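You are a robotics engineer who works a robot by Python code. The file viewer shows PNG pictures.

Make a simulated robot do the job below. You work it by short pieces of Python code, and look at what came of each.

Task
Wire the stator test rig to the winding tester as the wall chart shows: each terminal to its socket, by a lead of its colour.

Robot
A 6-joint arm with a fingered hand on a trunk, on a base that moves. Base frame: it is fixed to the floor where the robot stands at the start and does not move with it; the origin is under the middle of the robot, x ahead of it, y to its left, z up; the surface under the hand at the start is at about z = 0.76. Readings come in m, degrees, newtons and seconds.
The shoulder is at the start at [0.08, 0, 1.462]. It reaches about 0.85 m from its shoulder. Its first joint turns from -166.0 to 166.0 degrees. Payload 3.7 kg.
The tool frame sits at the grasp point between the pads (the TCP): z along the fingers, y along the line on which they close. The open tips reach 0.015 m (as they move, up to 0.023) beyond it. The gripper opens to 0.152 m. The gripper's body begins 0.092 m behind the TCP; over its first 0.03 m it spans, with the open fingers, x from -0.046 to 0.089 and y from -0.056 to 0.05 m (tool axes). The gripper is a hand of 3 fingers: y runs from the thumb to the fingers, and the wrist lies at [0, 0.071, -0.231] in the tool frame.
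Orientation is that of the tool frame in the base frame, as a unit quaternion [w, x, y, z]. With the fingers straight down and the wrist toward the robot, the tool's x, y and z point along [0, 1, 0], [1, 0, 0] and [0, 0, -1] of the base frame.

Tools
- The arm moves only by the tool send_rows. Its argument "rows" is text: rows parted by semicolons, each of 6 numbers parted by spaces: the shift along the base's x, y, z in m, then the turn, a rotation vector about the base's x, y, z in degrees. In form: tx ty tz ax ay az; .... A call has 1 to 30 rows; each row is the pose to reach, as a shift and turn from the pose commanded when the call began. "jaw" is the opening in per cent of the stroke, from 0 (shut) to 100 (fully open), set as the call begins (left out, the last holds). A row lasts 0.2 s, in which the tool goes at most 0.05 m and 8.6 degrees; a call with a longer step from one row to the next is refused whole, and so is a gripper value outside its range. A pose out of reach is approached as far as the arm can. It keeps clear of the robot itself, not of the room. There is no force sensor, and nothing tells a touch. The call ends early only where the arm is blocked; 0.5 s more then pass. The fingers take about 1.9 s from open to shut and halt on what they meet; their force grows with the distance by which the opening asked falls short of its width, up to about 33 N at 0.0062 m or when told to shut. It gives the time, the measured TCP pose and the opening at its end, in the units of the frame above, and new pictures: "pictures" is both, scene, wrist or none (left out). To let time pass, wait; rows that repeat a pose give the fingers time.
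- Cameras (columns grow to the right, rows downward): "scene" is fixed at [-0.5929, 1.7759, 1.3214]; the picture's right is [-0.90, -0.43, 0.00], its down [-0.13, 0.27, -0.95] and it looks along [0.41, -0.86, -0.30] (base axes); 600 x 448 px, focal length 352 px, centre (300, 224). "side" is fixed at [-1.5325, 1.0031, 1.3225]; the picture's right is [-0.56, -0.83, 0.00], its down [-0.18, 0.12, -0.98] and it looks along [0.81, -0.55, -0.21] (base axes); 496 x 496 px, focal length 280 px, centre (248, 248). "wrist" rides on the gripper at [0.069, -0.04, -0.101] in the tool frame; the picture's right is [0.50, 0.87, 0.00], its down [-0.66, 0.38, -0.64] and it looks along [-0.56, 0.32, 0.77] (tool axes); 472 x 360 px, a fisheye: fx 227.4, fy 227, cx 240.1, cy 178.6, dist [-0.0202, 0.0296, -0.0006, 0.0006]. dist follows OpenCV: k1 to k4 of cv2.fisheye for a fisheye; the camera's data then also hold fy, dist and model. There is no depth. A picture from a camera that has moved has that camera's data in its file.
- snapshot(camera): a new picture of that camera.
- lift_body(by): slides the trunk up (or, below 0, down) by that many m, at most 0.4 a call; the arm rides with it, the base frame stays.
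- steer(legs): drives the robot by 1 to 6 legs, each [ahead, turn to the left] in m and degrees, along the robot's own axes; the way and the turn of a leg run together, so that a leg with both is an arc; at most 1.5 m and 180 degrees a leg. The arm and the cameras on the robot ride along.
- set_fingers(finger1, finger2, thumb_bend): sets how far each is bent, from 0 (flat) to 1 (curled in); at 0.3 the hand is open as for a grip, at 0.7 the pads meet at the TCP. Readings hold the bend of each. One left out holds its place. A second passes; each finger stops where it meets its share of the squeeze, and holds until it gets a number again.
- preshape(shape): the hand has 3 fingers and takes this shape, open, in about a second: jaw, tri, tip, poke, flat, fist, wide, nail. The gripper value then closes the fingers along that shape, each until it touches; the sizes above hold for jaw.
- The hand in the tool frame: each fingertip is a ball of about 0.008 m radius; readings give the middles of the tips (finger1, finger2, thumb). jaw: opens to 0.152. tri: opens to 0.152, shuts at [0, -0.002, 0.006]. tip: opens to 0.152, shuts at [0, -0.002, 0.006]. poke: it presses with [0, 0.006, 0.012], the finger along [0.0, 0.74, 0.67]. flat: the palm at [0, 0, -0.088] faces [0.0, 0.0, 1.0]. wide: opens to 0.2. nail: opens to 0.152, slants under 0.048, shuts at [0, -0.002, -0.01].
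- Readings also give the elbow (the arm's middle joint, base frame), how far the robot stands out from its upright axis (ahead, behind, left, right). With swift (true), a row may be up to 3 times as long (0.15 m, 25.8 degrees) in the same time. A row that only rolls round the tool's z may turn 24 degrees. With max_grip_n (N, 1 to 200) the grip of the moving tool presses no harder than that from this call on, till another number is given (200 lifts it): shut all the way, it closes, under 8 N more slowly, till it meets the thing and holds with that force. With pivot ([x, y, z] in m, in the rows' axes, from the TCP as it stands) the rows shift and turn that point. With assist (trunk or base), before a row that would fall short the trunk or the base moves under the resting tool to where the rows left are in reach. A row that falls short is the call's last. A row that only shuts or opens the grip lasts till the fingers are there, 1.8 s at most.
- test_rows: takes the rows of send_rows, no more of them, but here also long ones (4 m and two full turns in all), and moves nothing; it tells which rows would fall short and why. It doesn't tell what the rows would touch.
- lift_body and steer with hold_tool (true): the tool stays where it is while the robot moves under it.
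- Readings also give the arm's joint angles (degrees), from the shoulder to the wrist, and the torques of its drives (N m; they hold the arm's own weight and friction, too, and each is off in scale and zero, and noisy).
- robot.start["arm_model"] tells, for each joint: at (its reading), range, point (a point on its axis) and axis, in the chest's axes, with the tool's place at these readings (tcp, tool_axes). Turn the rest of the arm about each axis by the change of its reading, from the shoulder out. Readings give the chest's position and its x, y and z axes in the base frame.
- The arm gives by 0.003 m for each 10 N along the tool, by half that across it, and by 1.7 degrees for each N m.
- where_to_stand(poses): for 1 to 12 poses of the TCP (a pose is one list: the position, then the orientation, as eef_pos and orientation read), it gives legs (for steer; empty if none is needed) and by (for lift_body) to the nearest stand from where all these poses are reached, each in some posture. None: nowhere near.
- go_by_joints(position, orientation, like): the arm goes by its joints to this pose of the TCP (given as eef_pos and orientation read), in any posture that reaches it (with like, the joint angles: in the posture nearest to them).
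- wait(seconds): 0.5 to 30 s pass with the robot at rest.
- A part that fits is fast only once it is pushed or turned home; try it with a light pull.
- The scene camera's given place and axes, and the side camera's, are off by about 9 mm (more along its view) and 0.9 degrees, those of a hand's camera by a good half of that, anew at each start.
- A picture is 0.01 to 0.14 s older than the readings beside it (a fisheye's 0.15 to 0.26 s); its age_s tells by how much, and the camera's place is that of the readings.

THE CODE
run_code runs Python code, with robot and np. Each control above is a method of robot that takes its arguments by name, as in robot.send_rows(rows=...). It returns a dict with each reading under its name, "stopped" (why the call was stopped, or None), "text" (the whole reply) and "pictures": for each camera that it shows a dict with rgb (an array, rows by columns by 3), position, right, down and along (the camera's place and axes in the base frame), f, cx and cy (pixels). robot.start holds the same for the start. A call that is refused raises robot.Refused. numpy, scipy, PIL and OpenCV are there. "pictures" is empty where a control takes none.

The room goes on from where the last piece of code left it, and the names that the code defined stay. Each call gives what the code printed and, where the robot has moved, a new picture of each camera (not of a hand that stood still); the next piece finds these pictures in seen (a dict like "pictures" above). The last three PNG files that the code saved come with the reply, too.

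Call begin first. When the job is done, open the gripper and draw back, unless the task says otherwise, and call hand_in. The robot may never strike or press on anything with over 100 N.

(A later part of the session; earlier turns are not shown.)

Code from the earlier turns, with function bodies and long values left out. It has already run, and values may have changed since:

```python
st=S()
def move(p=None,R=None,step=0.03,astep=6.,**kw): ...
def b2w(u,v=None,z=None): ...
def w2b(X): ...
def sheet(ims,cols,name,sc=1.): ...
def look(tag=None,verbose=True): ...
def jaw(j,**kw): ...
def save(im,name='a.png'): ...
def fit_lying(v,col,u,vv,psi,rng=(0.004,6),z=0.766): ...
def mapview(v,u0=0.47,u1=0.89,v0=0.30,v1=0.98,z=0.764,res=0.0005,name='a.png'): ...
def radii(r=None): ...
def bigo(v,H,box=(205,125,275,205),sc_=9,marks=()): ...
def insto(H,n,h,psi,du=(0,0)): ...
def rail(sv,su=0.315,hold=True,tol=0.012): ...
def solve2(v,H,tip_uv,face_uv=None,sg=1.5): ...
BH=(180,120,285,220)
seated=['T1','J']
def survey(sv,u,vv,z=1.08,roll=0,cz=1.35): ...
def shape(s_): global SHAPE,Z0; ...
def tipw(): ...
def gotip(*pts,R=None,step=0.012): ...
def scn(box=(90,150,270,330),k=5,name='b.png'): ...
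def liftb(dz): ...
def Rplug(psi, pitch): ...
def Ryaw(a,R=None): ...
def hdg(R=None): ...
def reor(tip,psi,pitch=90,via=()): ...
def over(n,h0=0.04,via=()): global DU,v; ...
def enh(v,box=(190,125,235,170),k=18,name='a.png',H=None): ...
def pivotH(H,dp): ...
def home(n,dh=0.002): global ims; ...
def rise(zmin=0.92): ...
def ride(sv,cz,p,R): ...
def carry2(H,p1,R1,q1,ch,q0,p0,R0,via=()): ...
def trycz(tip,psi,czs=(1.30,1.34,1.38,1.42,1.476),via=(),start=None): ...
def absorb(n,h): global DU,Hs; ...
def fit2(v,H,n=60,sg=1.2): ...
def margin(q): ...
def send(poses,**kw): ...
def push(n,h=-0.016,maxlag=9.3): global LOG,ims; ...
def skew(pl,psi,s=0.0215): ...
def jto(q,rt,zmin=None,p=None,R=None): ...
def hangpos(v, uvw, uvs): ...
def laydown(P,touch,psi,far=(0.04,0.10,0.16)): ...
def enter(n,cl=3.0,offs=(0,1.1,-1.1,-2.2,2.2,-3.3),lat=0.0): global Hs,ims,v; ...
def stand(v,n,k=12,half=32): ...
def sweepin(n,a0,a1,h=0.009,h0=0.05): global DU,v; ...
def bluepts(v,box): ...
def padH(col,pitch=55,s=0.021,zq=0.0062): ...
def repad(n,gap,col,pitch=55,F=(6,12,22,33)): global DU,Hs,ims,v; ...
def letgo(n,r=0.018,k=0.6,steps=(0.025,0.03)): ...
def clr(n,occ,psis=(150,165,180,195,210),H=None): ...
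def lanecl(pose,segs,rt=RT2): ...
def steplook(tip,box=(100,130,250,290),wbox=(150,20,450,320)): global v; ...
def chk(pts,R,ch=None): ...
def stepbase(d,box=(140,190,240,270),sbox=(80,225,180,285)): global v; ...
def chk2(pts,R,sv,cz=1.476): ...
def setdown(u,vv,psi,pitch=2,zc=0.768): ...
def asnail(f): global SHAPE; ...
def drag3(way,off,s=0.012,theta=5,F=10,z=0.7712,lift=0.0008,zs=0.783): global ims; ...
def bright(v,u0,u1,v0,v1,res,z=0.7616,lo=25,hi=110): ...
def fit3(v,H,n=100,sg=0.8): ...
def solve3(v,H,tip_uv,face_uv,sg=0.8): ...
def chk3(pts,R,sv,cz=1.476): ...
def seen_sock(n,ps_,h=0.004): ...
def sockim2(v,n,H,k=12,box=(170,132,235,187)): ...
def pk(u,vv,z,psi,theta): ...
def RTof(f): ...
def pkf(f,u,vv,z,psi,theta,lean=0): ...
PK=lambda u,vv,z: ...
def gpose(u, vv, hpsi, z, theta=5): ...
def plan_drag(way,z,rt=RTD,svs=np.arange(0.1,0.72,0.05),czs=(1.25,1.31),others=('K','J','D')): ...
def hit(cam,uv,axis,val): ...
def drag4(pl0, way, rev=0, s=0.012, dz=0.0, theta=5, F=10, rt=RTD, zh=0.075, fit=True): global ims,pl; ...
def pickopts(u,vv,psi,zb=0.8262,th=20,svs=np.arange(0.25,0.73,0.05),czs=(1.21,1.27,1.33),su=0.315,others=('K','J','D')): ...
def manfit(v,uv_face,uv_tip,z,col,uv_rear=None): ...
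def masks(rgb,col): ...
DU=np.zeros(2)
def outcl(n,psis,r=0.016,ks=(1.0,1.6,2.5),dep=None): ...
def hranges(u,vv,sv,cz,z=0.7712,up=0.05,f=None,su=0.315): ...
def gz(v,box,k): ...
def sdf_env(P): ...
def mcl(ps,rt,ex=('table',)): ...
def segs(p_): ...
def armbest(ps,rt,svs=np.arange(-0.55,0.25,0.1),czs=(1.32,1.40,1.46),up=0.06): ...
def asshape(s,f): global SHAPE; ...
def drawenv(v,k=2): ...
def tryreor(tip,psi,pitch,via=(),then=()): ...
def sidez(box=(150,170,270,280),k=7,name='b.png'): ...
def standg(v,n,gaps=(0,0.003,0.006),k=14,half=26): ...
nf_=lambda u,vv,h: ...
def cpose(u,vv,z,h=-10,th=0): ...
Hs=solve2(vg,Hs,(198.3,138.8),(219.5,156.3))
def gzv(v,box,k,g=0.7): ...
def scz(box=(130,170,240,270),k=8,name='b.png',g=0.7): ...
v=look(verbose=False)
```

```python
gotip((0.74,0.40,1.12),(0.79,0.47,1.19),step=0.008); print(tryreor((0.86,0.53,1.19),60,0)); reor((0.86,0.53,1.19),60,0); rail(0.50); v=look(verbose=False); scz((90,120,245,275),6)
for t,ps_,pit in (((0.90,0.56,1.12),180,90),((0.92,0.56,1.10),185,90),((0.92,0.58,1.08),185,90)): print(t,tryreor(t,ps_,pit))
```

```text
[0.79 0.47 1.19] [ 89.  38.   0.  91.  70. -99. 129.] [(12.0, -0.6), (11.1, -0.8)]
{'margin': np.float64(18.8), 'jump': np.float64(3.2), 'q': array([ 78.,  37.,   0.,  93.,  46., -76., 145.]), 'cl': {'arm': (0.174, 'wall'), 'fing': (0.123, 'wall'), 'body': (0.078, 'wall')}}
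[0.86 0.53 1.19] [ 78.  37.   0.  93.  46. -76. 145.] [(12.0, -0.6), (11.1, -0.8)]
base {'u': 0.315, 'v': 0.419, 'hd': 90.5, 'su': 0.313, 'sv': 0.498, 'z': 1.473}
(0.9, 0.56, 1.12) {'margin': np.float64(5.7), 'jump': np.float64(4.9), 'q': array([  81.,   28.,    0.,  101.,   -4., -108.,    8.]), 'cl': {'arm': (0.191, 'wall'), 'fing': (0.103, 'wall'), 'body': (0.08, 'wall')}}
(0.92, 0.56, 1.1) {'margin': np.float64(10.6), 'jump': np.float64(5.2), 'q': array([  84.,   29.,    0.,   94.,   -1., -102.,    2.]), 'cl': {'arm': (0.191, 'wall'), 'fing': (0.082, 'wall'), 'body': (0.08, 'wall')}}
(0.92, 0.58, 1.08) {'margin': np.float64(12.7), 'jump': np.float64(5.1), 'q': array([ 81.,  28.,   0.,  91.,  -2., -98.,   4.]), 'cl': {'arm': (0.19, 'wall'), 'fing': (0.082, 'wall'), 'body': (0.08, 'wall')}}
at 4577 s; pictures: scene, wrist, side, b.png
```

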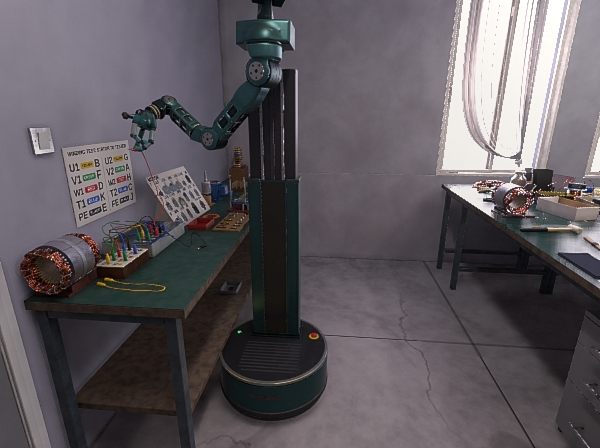

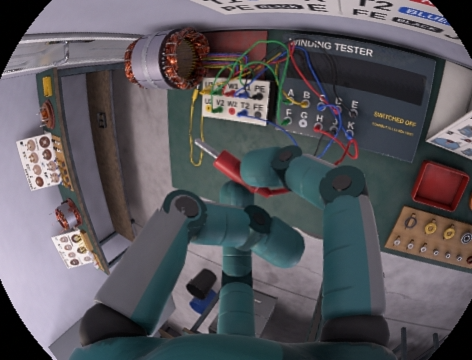

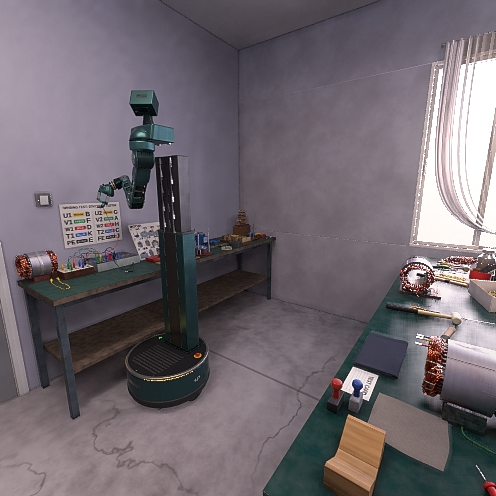

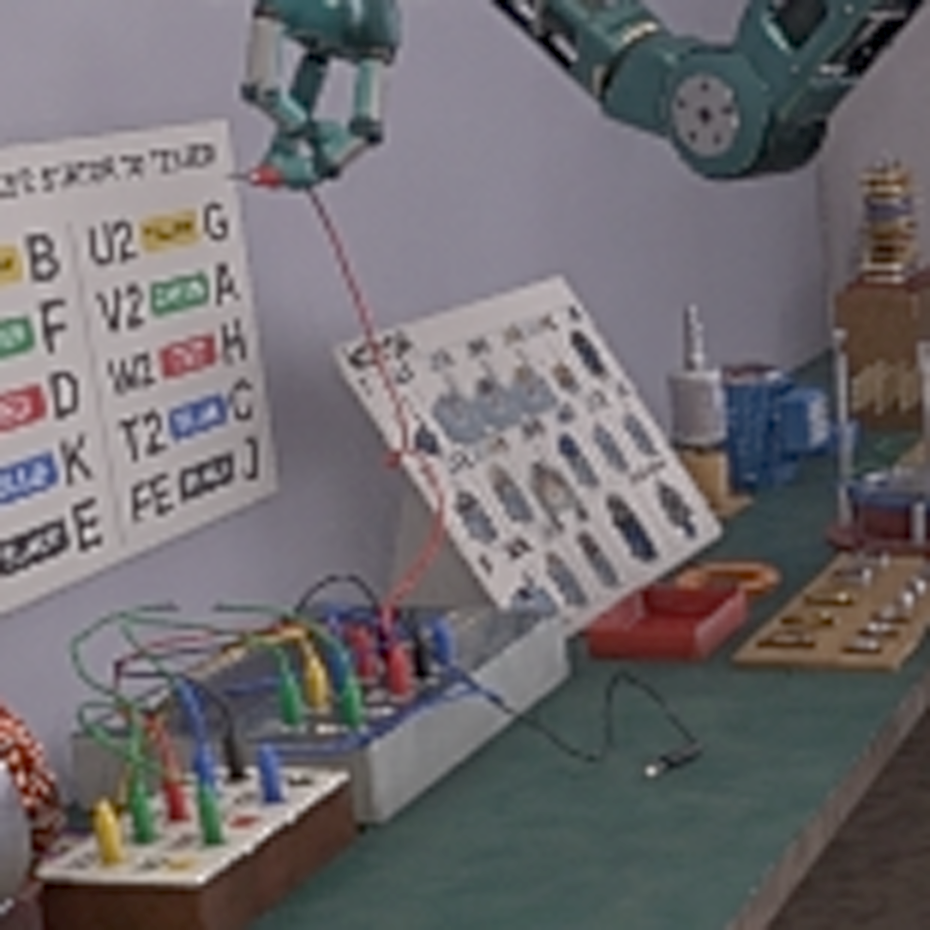

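```python
reor((0.93,0.58,1.09),183); rail(0.60); ims=[scz((70,130,230,290),3.5,None)]
gotip((0.945,0.64,1.04),step=0.008); ims.append(scz((70,130,230,290),3.5,None)); v=look(verbose=False); sheet(ims,2,'b.png')
```

```text
[0.93 0.58 1.09] [ 81.  31.   0.  89.  -3. -99.   6.] [(12.0, -0.6), (11.1, -0.8)]
base {'u': 0.313, 'v': 0.517, 'hd': 90.2, 'su': 0.312, 'sv': 0.601, 'z': 1.475}
[0.945 0.64  1.04 ] [ 86.  30.   0.  79.  -2. -88.   2.] [(12.0, -0.6), (11.1, -0.8)]
at 4590 s; pictures: scene, wrist, side, b.png
```

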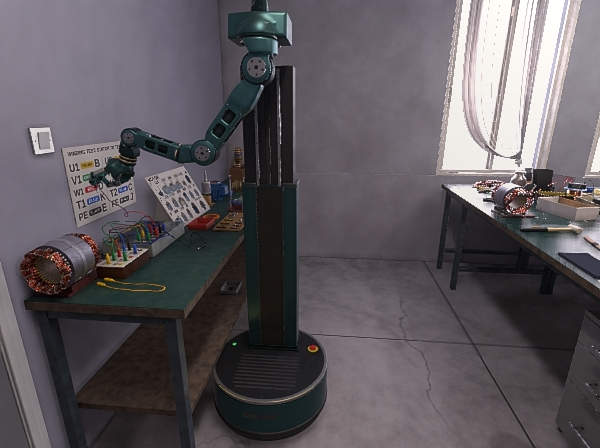

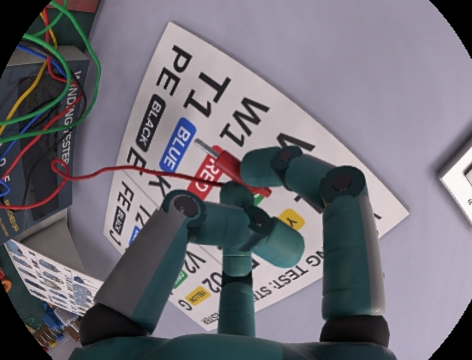

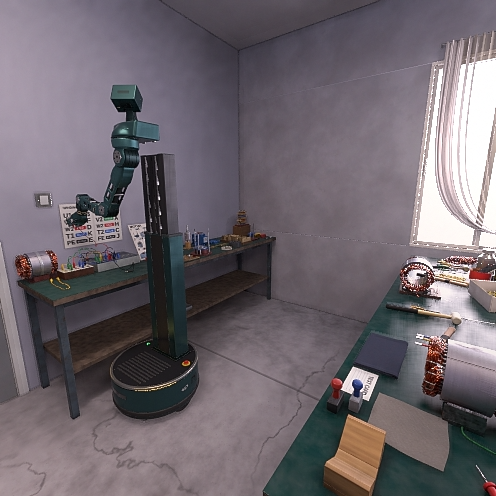

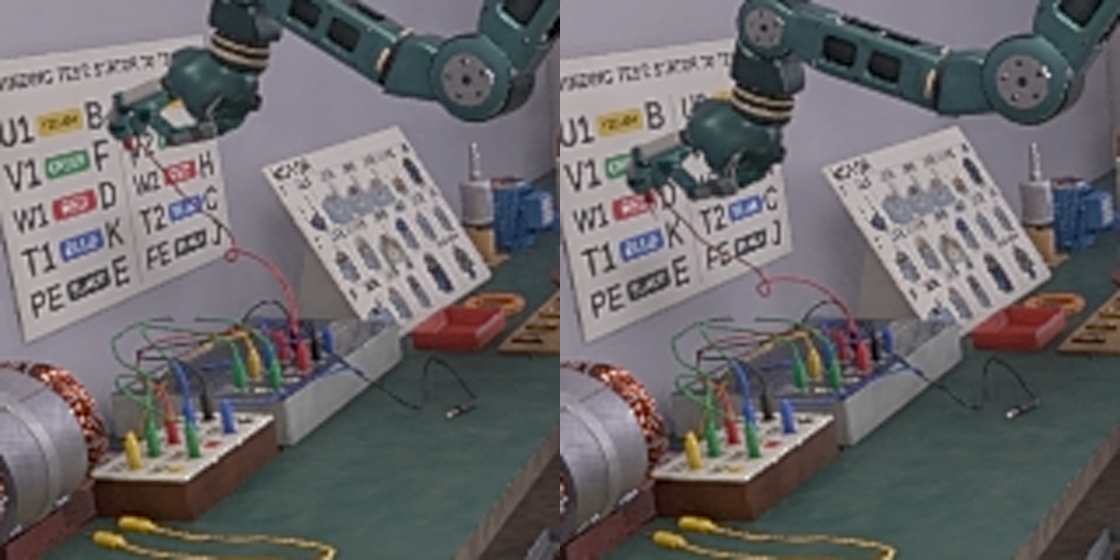

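```python
liftb(-0.06); gotip((0.945,0.68,0.965),step=0.008); ims=[scz((70,160,230,290),3.2,None)]
gotip((0.87,0.70,0.955),step=0.008); ims.append(scz((70,160,230,290),3.2,None))
gotip((0.80,0.705,0.915),step=0.008); ims.append(scz((70,160,230,290),3.2,None)); v=look(); sheet(ims,3,'b.png'); save(bigo(v,Hs,BH,7),'a.png'); clr('W2',seated,(170,175,180,185,190))
```

```text
chest 1.417 [0.946 0.64  0.981] [(12.0, -0.6), (11.1, -0.8)]
[0.945 0.68  0.965] [ 81.  30.   0.  74.  -3. -84.   7.] [(12.0, -0.6), (11.1, -0.8)]
[0.87  0.7   0.955] [ 76.  18.   0.  93.  -5. -90.  11.] [(12.0, -0.6), (11.1, -0.8)]
[0.8   0.705 0.915] [ 72.   6.   0. 101.  -6. -87.  15.] [(12.0, -0.6), (11.1, -0.8)]
loc n=10 med px 0.06 true-cmd mm [-1.2 -0.4  0.4] deg [0.   0.02 0.15] true-read [ 0.3 -0.4 -0.7]
W2 170 {'T2': np.float64(7.9), 'V2': np.float64(-4.3)} {'rig': 13}
W2 175 {'T2': np.float64(5.1), 'V2': np.float64(-1.4)} {'rig': 13}
W2 180 {'T2': np.float64(2.3), 'V2': np.float64(1.5)} {'rig': 14}
W2 185 {'T2': np.float64(-0.6), 'V2': np.float64(4.3)} {'rig': 14}
W2 190 {'T2': np.float64(-3.5), 'V2': np.float64(7.1)} {'rig': 13}
at 4599 s; pictures: scene, wrist, side, b.png, a.png
```

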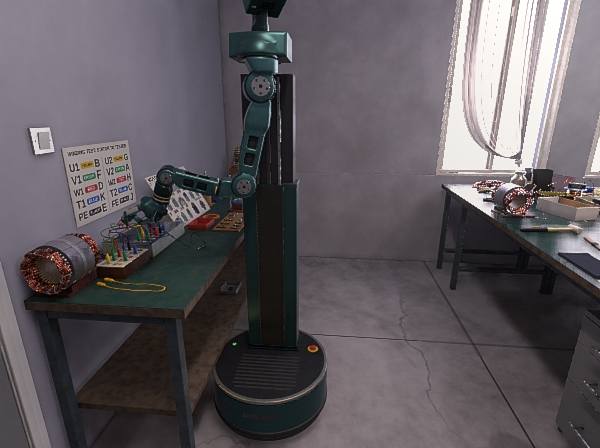

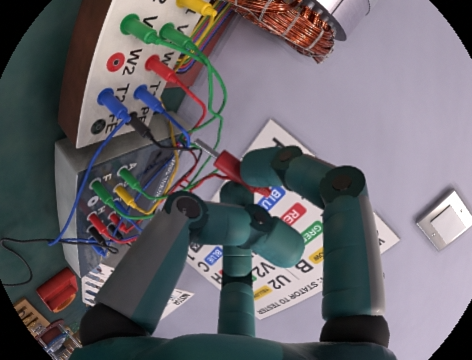

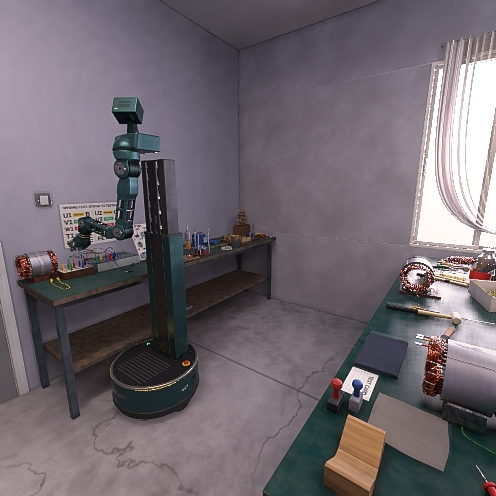

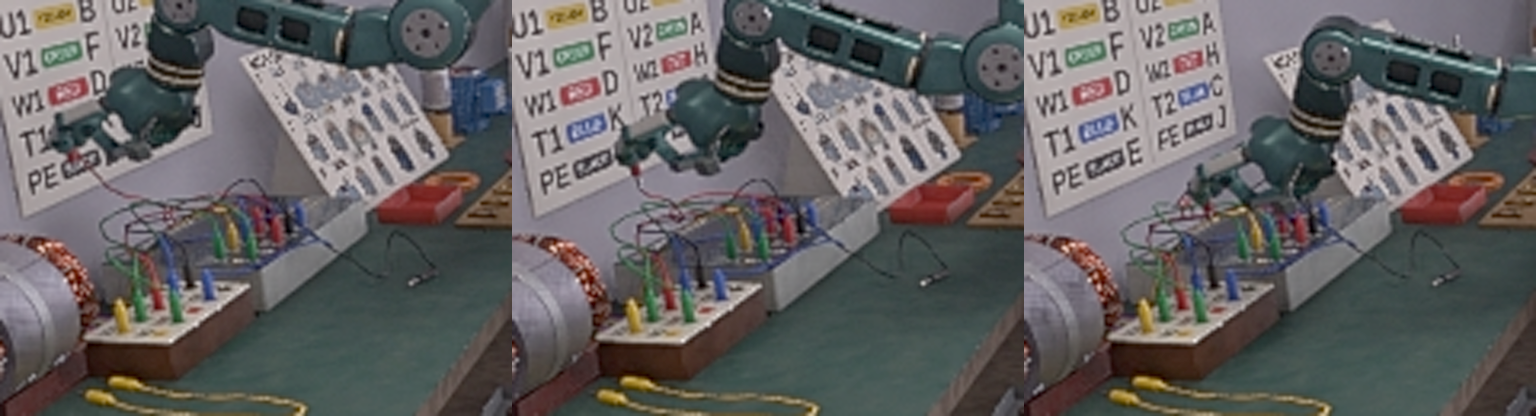

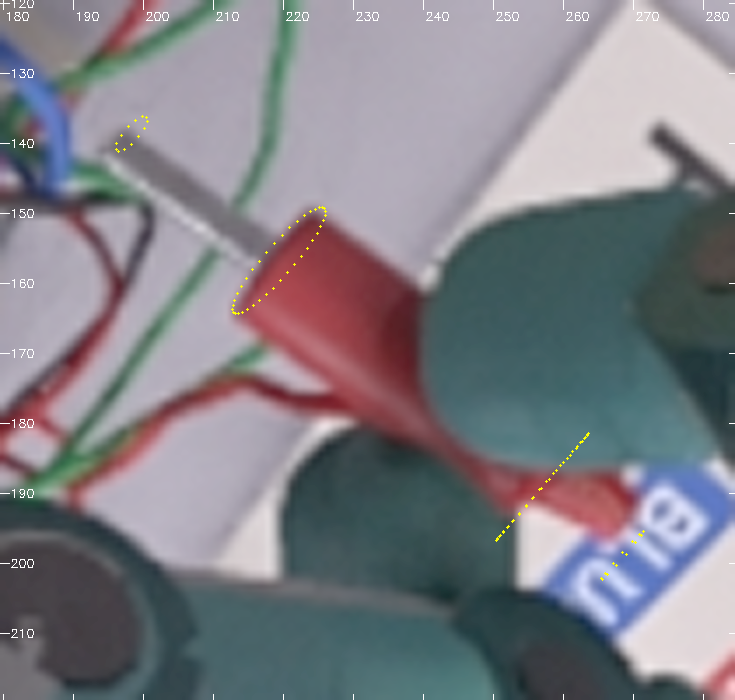

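```python
Hs=solve2(v,Hs,(196.0,140.7),(218.3,157.2)); H3=fit3(v,Hs); sheet([bigo(v,Hs,BH,6),bigo(v,H3,BH,6)],2,'b.png'); clr('W2',seated,(177,180,183))
```

```text
held [-12.   -0.   26.6  64.   -0.4]
prior [0.1 2.6] held [-12.8   0.1  25.9  68.9   2.4] 18
W2 177 {'T2': np.float64(4.0), 'V2': np.float64(1.6)} {'rig': 12}
W2 180 {'T2': np.float64(2.2), 'V2': np.float64(3.3)} {'rig': 12}
W2 183 {'T2': np.float64(0.5), 'V2': np.float64(5.0)} {'rig': 12}
at 4599 s; pictures: b.png
```

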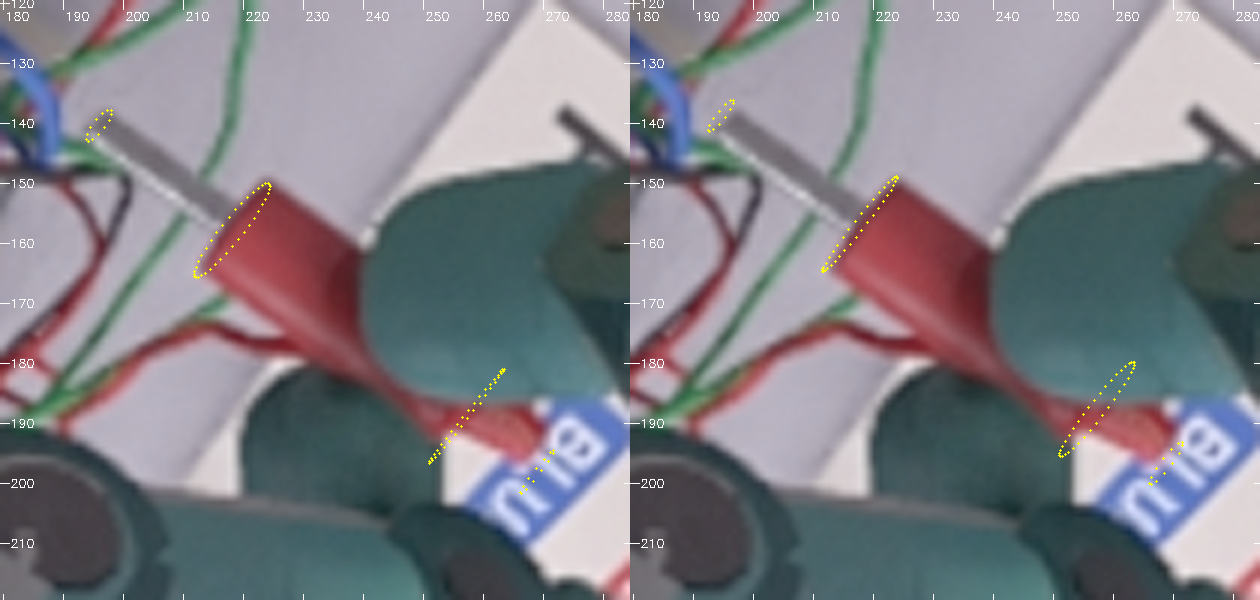

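```python
PSI=179; over('W2',0.05)
```

```text
11 {'margin': np.float64(30.4), 'jump': np.float64(6.8), 'q': array([ 71.,   7.,   0.,  73.,  -9., -58.,  23.]), 'cl': {'arm': (0.19, 'table'), 'fing': (0.019, 'rig'), 'body': (0.066, 'table')}}
loc n=6 med px 0.08 true-cmd mm [-0.9  0.2 -0.4] deg [0.05 0.3  0.14] true-read [-0.2 -1.2  0.7]
[(12.0, -0.6), (11.1, -0.8), (-28.8, -40.0)]
loc n=4 med px 0.09 true-cmd mm [ 0.3 -0.3 -0.6] deg [ 0.13 -0.31  0.13] true-read [-0.2  0.  -0.4]
at 4604 s; pictures: scene, wrist, side, a.png
```

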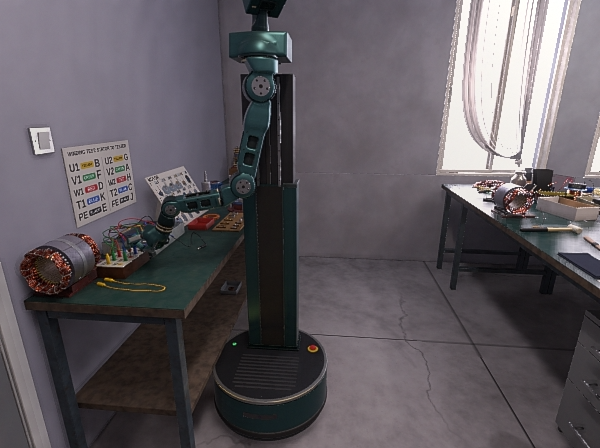

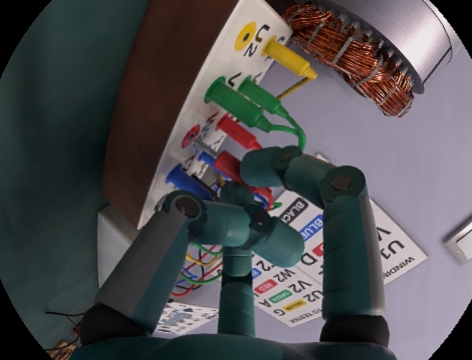

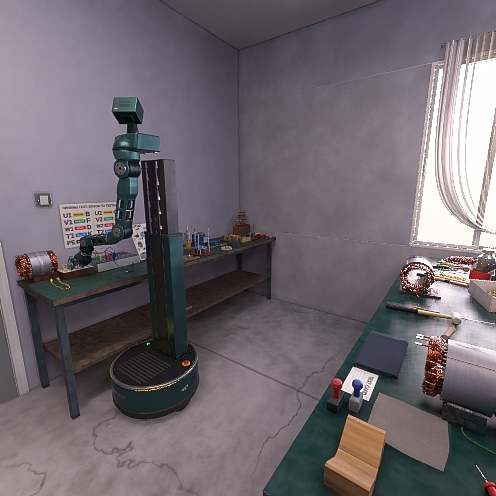

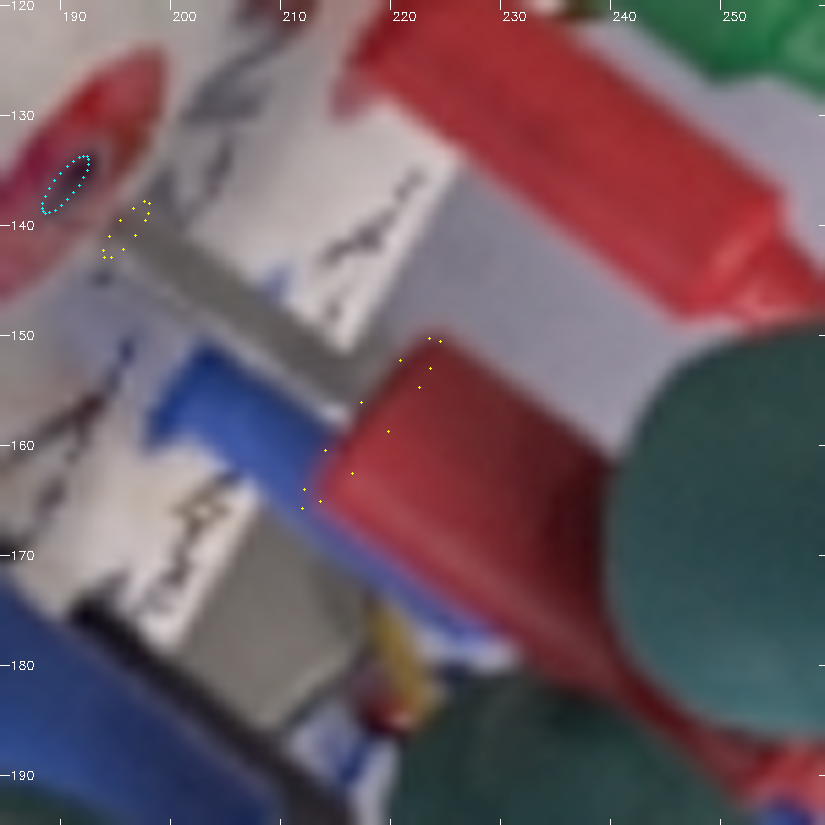

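```python
ok=enter('W2',cl=3,offs=(2.2,1.1,3.3,0,-1.1,-2.2)); print(ok); clr('W2',seated,(176,179,182))
```

```text
off 2.2 [ 0.3 -0.5  0.3] 3 7.87
DU [ 0.00182706 -0.0012255 ]
absorbed [-12.2  -0.2  26.1  66.7   1.4]
-0.008 [-0.6 -0.5  1.5] 2 [6.72, -0.42, 3.78] [(12.0, -0.6), (11.1, -0.8), (-28.8, -40.0)]
-0.012 [-0.  -0.3  2.2] 0 [7.06, -0.33, 3.81] [(12.3, -0.8), (11.1, -0.8), (-28.8, -40.0)]
[-12.2  -0.2  26.1  66.7   1.4] {'rig': 11}
True
W2 176 {'T2': np.float64(7.7), 'V2': np.float64(-0.7)} {'rig': 11}
W2 179 {'T2': np.float64(6.0), 'V2': np.float64(1.1)} {'rig': 11}
W2 182 {'T2': np.float64(4.3), 'V2': np.float64(2.7)} {'rig': 11}
at 4610 s; pictures: scene, wrist, side, a.png
```

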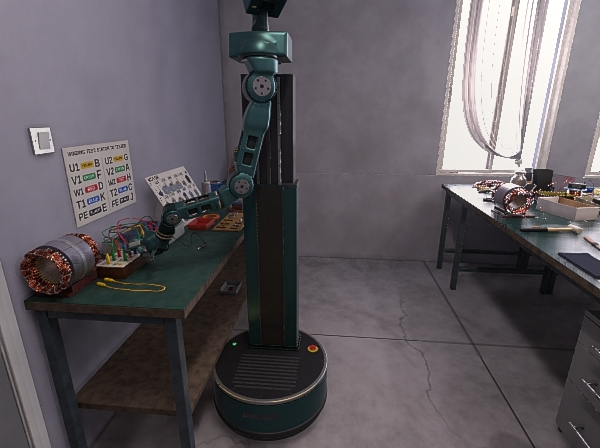

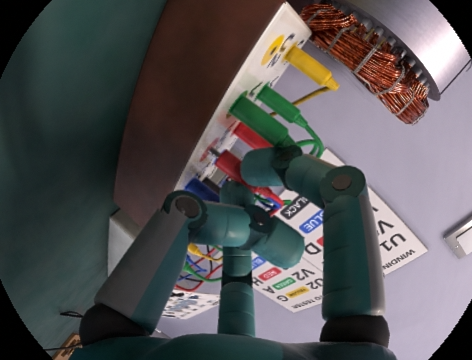

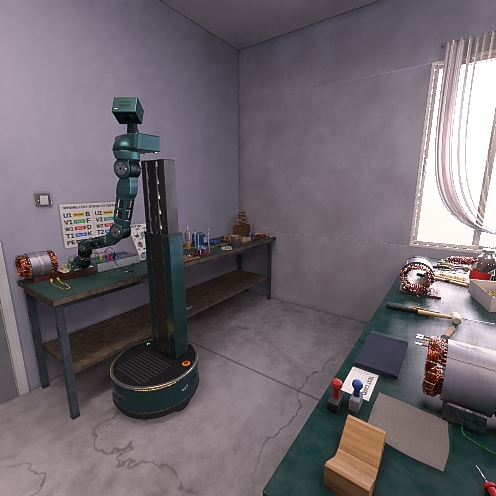

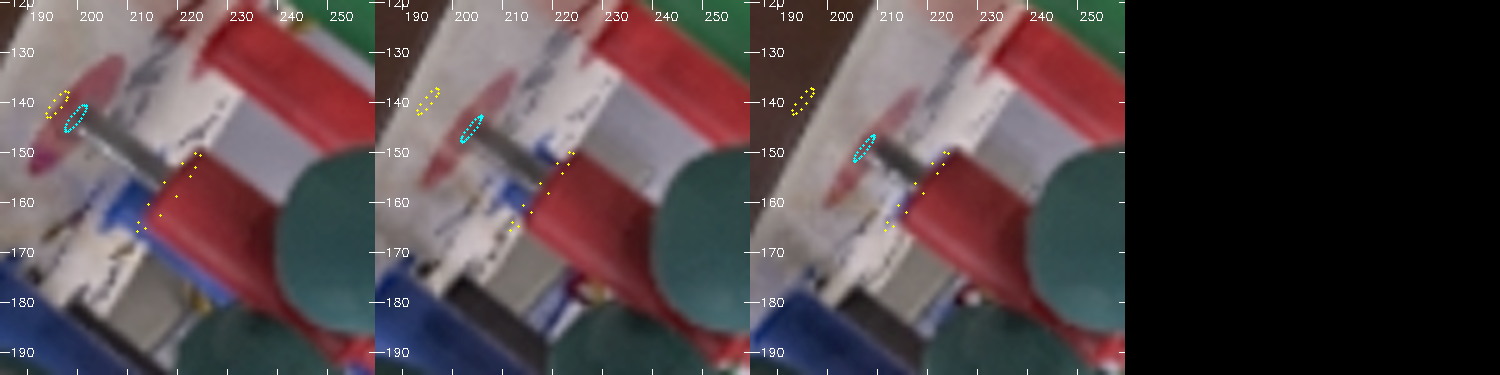

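```python
PSI=182; ok=push('W2',h=-0.015); v=look(); save(standg(v,'W2'),'b.png'); outcl('W2',(PSI,),r=0.016,ks=(0.5,0.8,1.3))
```

```text
-0.0150 lag [-0.8  0.2  4.2] depth -10.8 nf 1 tq 6.2 [(10.9, -1.1), (11.1, -0.8)]
-0.0170 lag [-1.   0.   3.5] depth -13.5 nf 0 tq 5.1 [(12.6, -1.1), (11.1, -0.8)]
-0.0190 lag [-0.3 -0.3  5.1] depth -13.9 nf 0 tq 4.1 [(12.6, -1.1), (11.1, -0.8)]
-0.0210 lag [-0.9 -1.2  7.1] depth -13.9 nf 0 tq 4.0 [(12.6, -1.1), (11.1, -0.8)]
-0.0230 lag [-1.3  0.5  8.4] depth -14.6 nf 0 tq 3.6 [(12.6, -1.1), (11.1, -0.8)]
-0.0250 lag [-1.4 -1.1  7.3] depth -17.7 nf 0 tq 3.1 [(12.6, -1.1), (10.5, -1.3)]
-0.0265 lag [-1.4 -1.2  8.3] depth -18.2 nf 0 tq 3.2 [(12.6, -1.1), (10.5, -1.3)]
click, bottomed
loc n=0  true-cmd mm [-1.   1.   8.4] deg [ 0.77 -1.31 -0.07] true-read [0. 0. 0.]
182 0.5 {'T2': 3.5, 'V2': 2.1}
182 0.8 {'T2': 3.5, 'V2': 2.1}
182 1.3 {'T2': 3.5, 'V2': 2.1}
at 4618 s; pictures: scene, wrist, side, a.png, b.png
```

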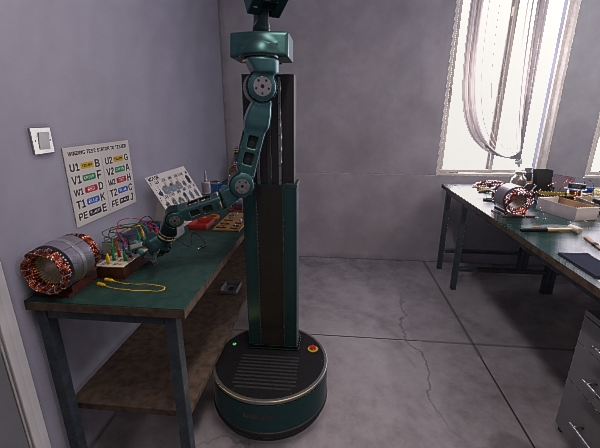

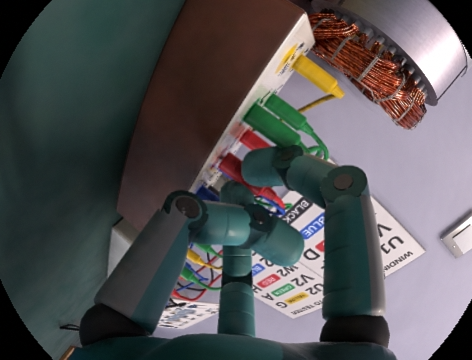

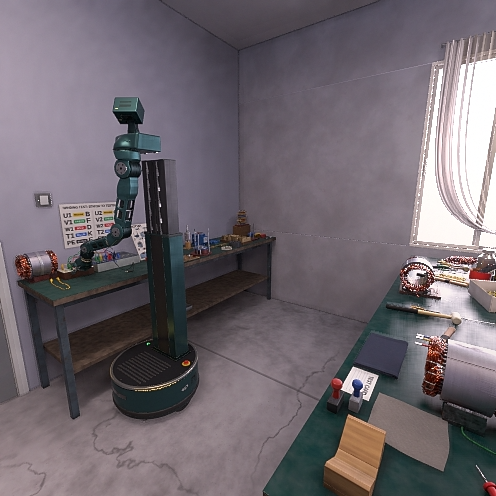

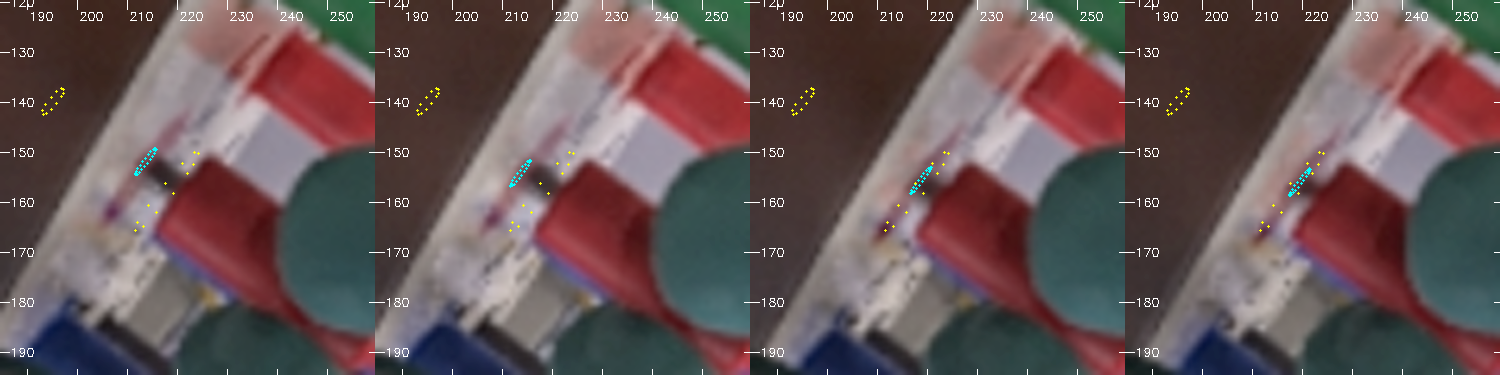

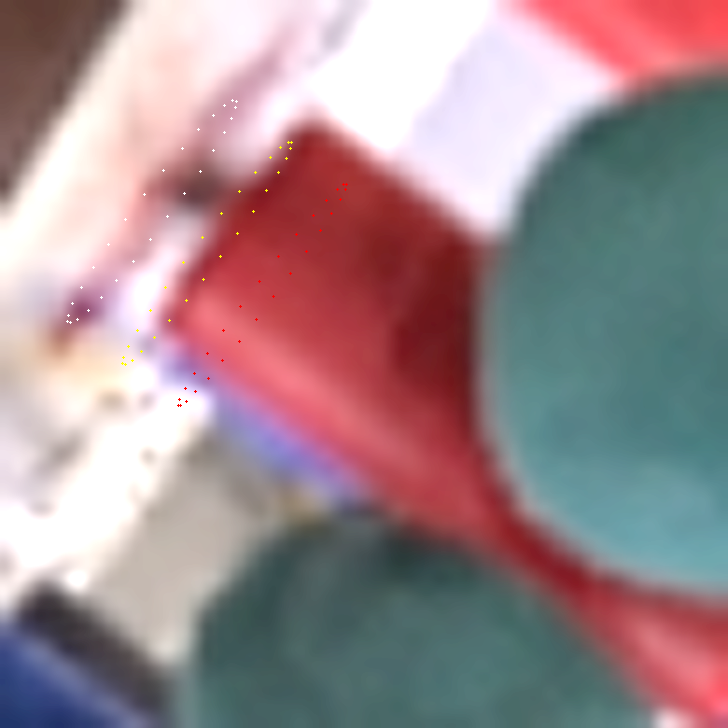

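```python
ims=[]
for h in (-0.028,-0.0295,-0.031):
    move(*insto(Hs,'W2',h,PSI,DU),step=0.002); v=look(verbose=False); e=w2b(v['p']-v['cp'])*1000; d=h*1000+e[2]; LOG.append((h,e[2],d))
    print(h,e.round(1),round(d,1),v['nf'],st.r['joint torques'][1],radii()[:2]); ims.append(standg(v,'W2',k=9))
    if e[2]>10.3 or (d<-20.3 and LOG[-2][2]-d<0.7): break
sheet(ims,3,'a.png')
```

```text
-0.028 [-1.   1.   9.6] -18.4 0 3.28 [(12.6, -1.1), (10.5, -1.3)]
-0.0295 [-2.2  0.2  8.6] -20.9 0 4.19 [(12.6, -1.1), (10.5, -1.3)]
-0.031 [-0.2 -0.7  6.5] -24.5 0 4.61 [(12.8, 1.0), (11.2, -1.0)]
at 4621 s; pictures: scene, wrist, side, a.png
```

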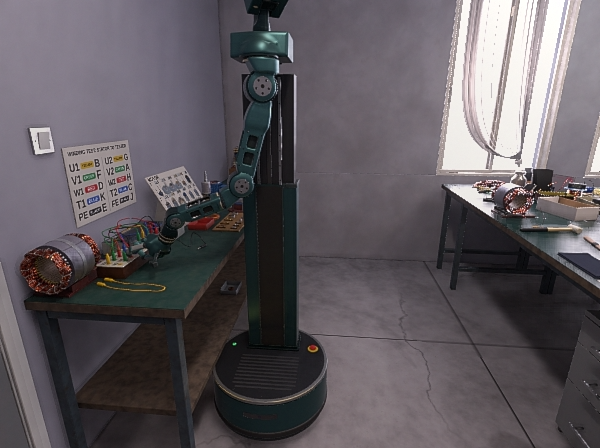

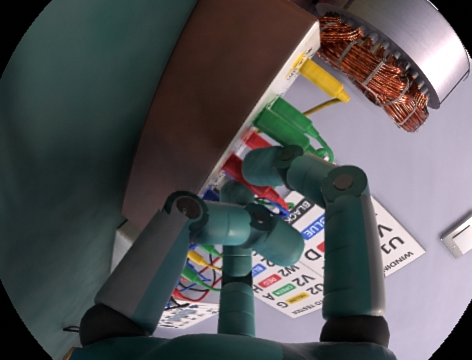

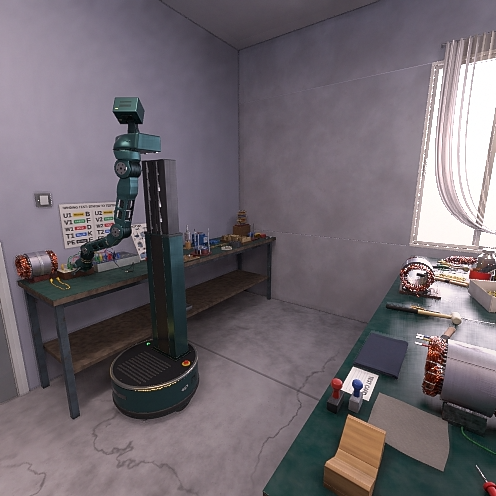

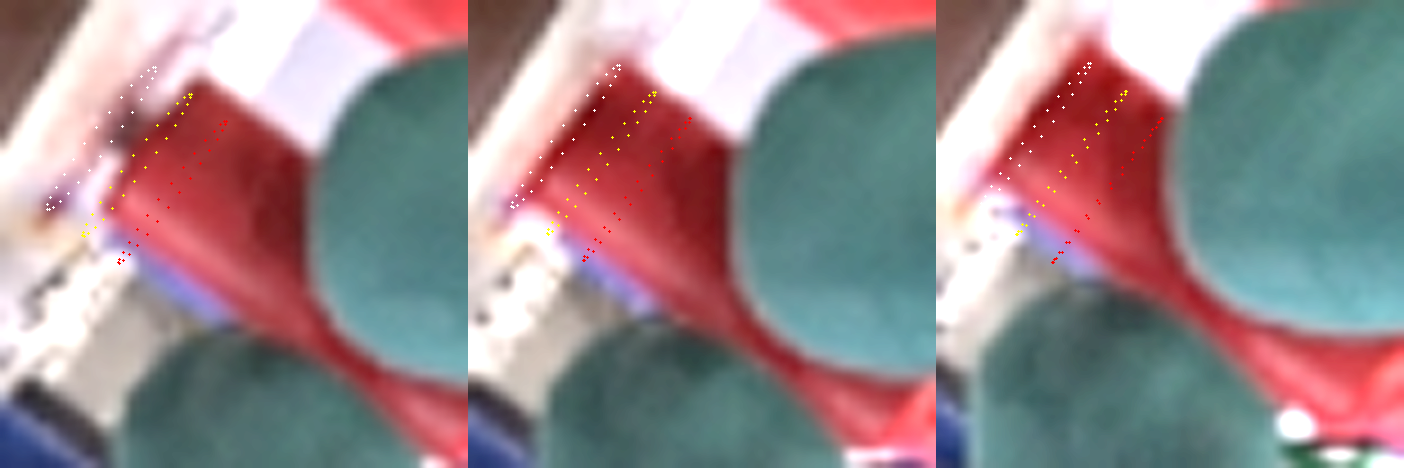

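```python
LOG.append((0,0,-23.0)); outcl('W2',(PSI,),r=0.016,ks=(0.8,1.3)); letgo('W2',r=0.016,k=0.9,steps=(0.025,0.03)); v=look(); save(standg(v,'W2'),'a.png'); print(w2b(st.p))
```

```text
182 0.8 {'T2': 2.6, 'V2': -0.0}
182 1.3 {'T2': 2.6, 'V2': -0.0}
loc n=0  true-cmd mm [ 0.5 -0.3 -0.8] deg [ 0.16 -0.42 -0.09] true-read [0. 0. 0.]
[0.73734853 0.70783157 0.84461018]
at 4630 s; pictures: scene, wrist, side, b.png, a.png
```

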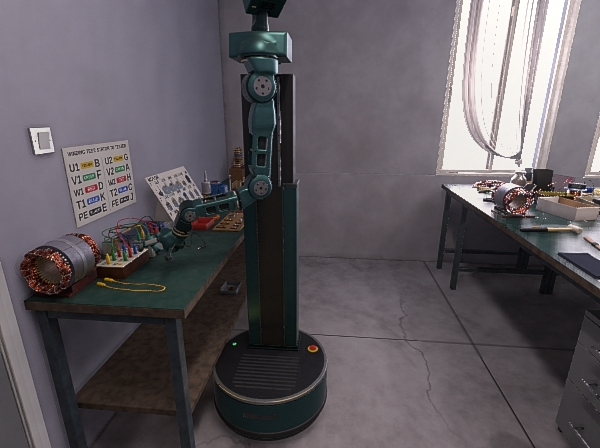

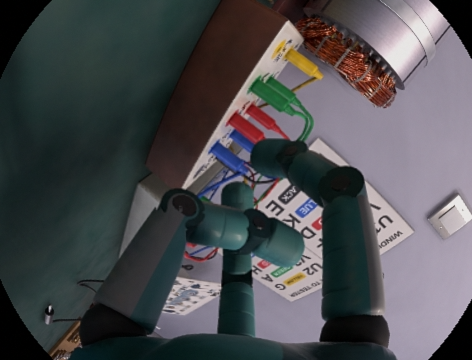

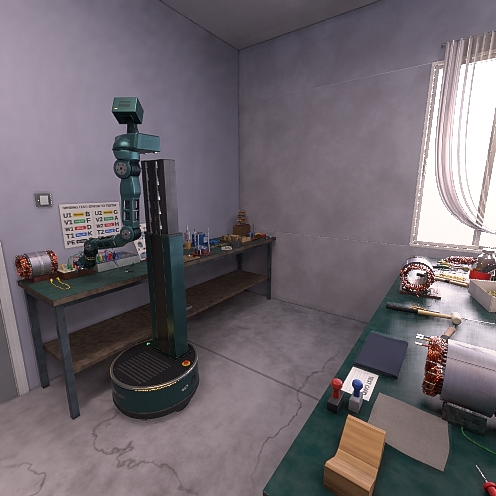

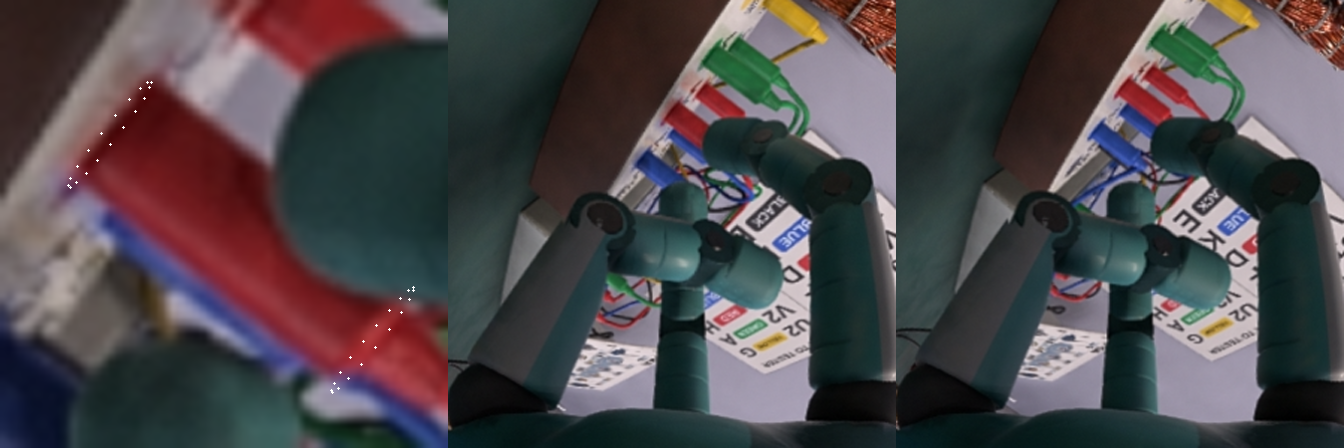

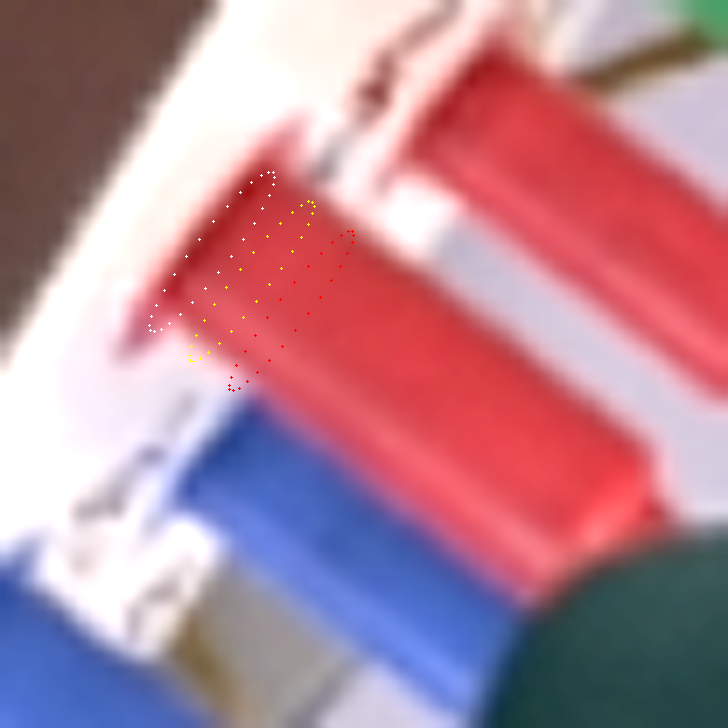

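```python
move(st.p+b2w([-0.025,0,0.03]),step=0.008); rise(0.97); shape('jaw'); jaw(100); vo=survey(0.601,0.78,0.84,1.08,0,1.40)
mapview(vo,0.55,0.95,0.70,0.98,res=0.0004,name='a.png')
ya=fit_lying(vo,'yellow',0.852,0.846,-12,rng=(0.008,10)); yb=fit_lying(vo,'yellow',0.846,0.812,-8,rng=(0.008,10)); print(ya['b'],ya['psi'],ya['score'],yb['b'],yb['psi'],yb['score'])
```

```text
loc n=9 med px 0.06 true-cmd mm [ 1.7 -0.5 -0.2] deg [-0.19  0.1   0.42] true-read [-0.1  0.   0.7]
[0.84978631 0.8447558  0.766     ] -17.60610889201623 44.46812057495117 [0.84443794 0.81147229 0.766     ] -10.094402610086139 40.299095153808594
at 4646 s; pictures: scene, wrist, side, a.png
```

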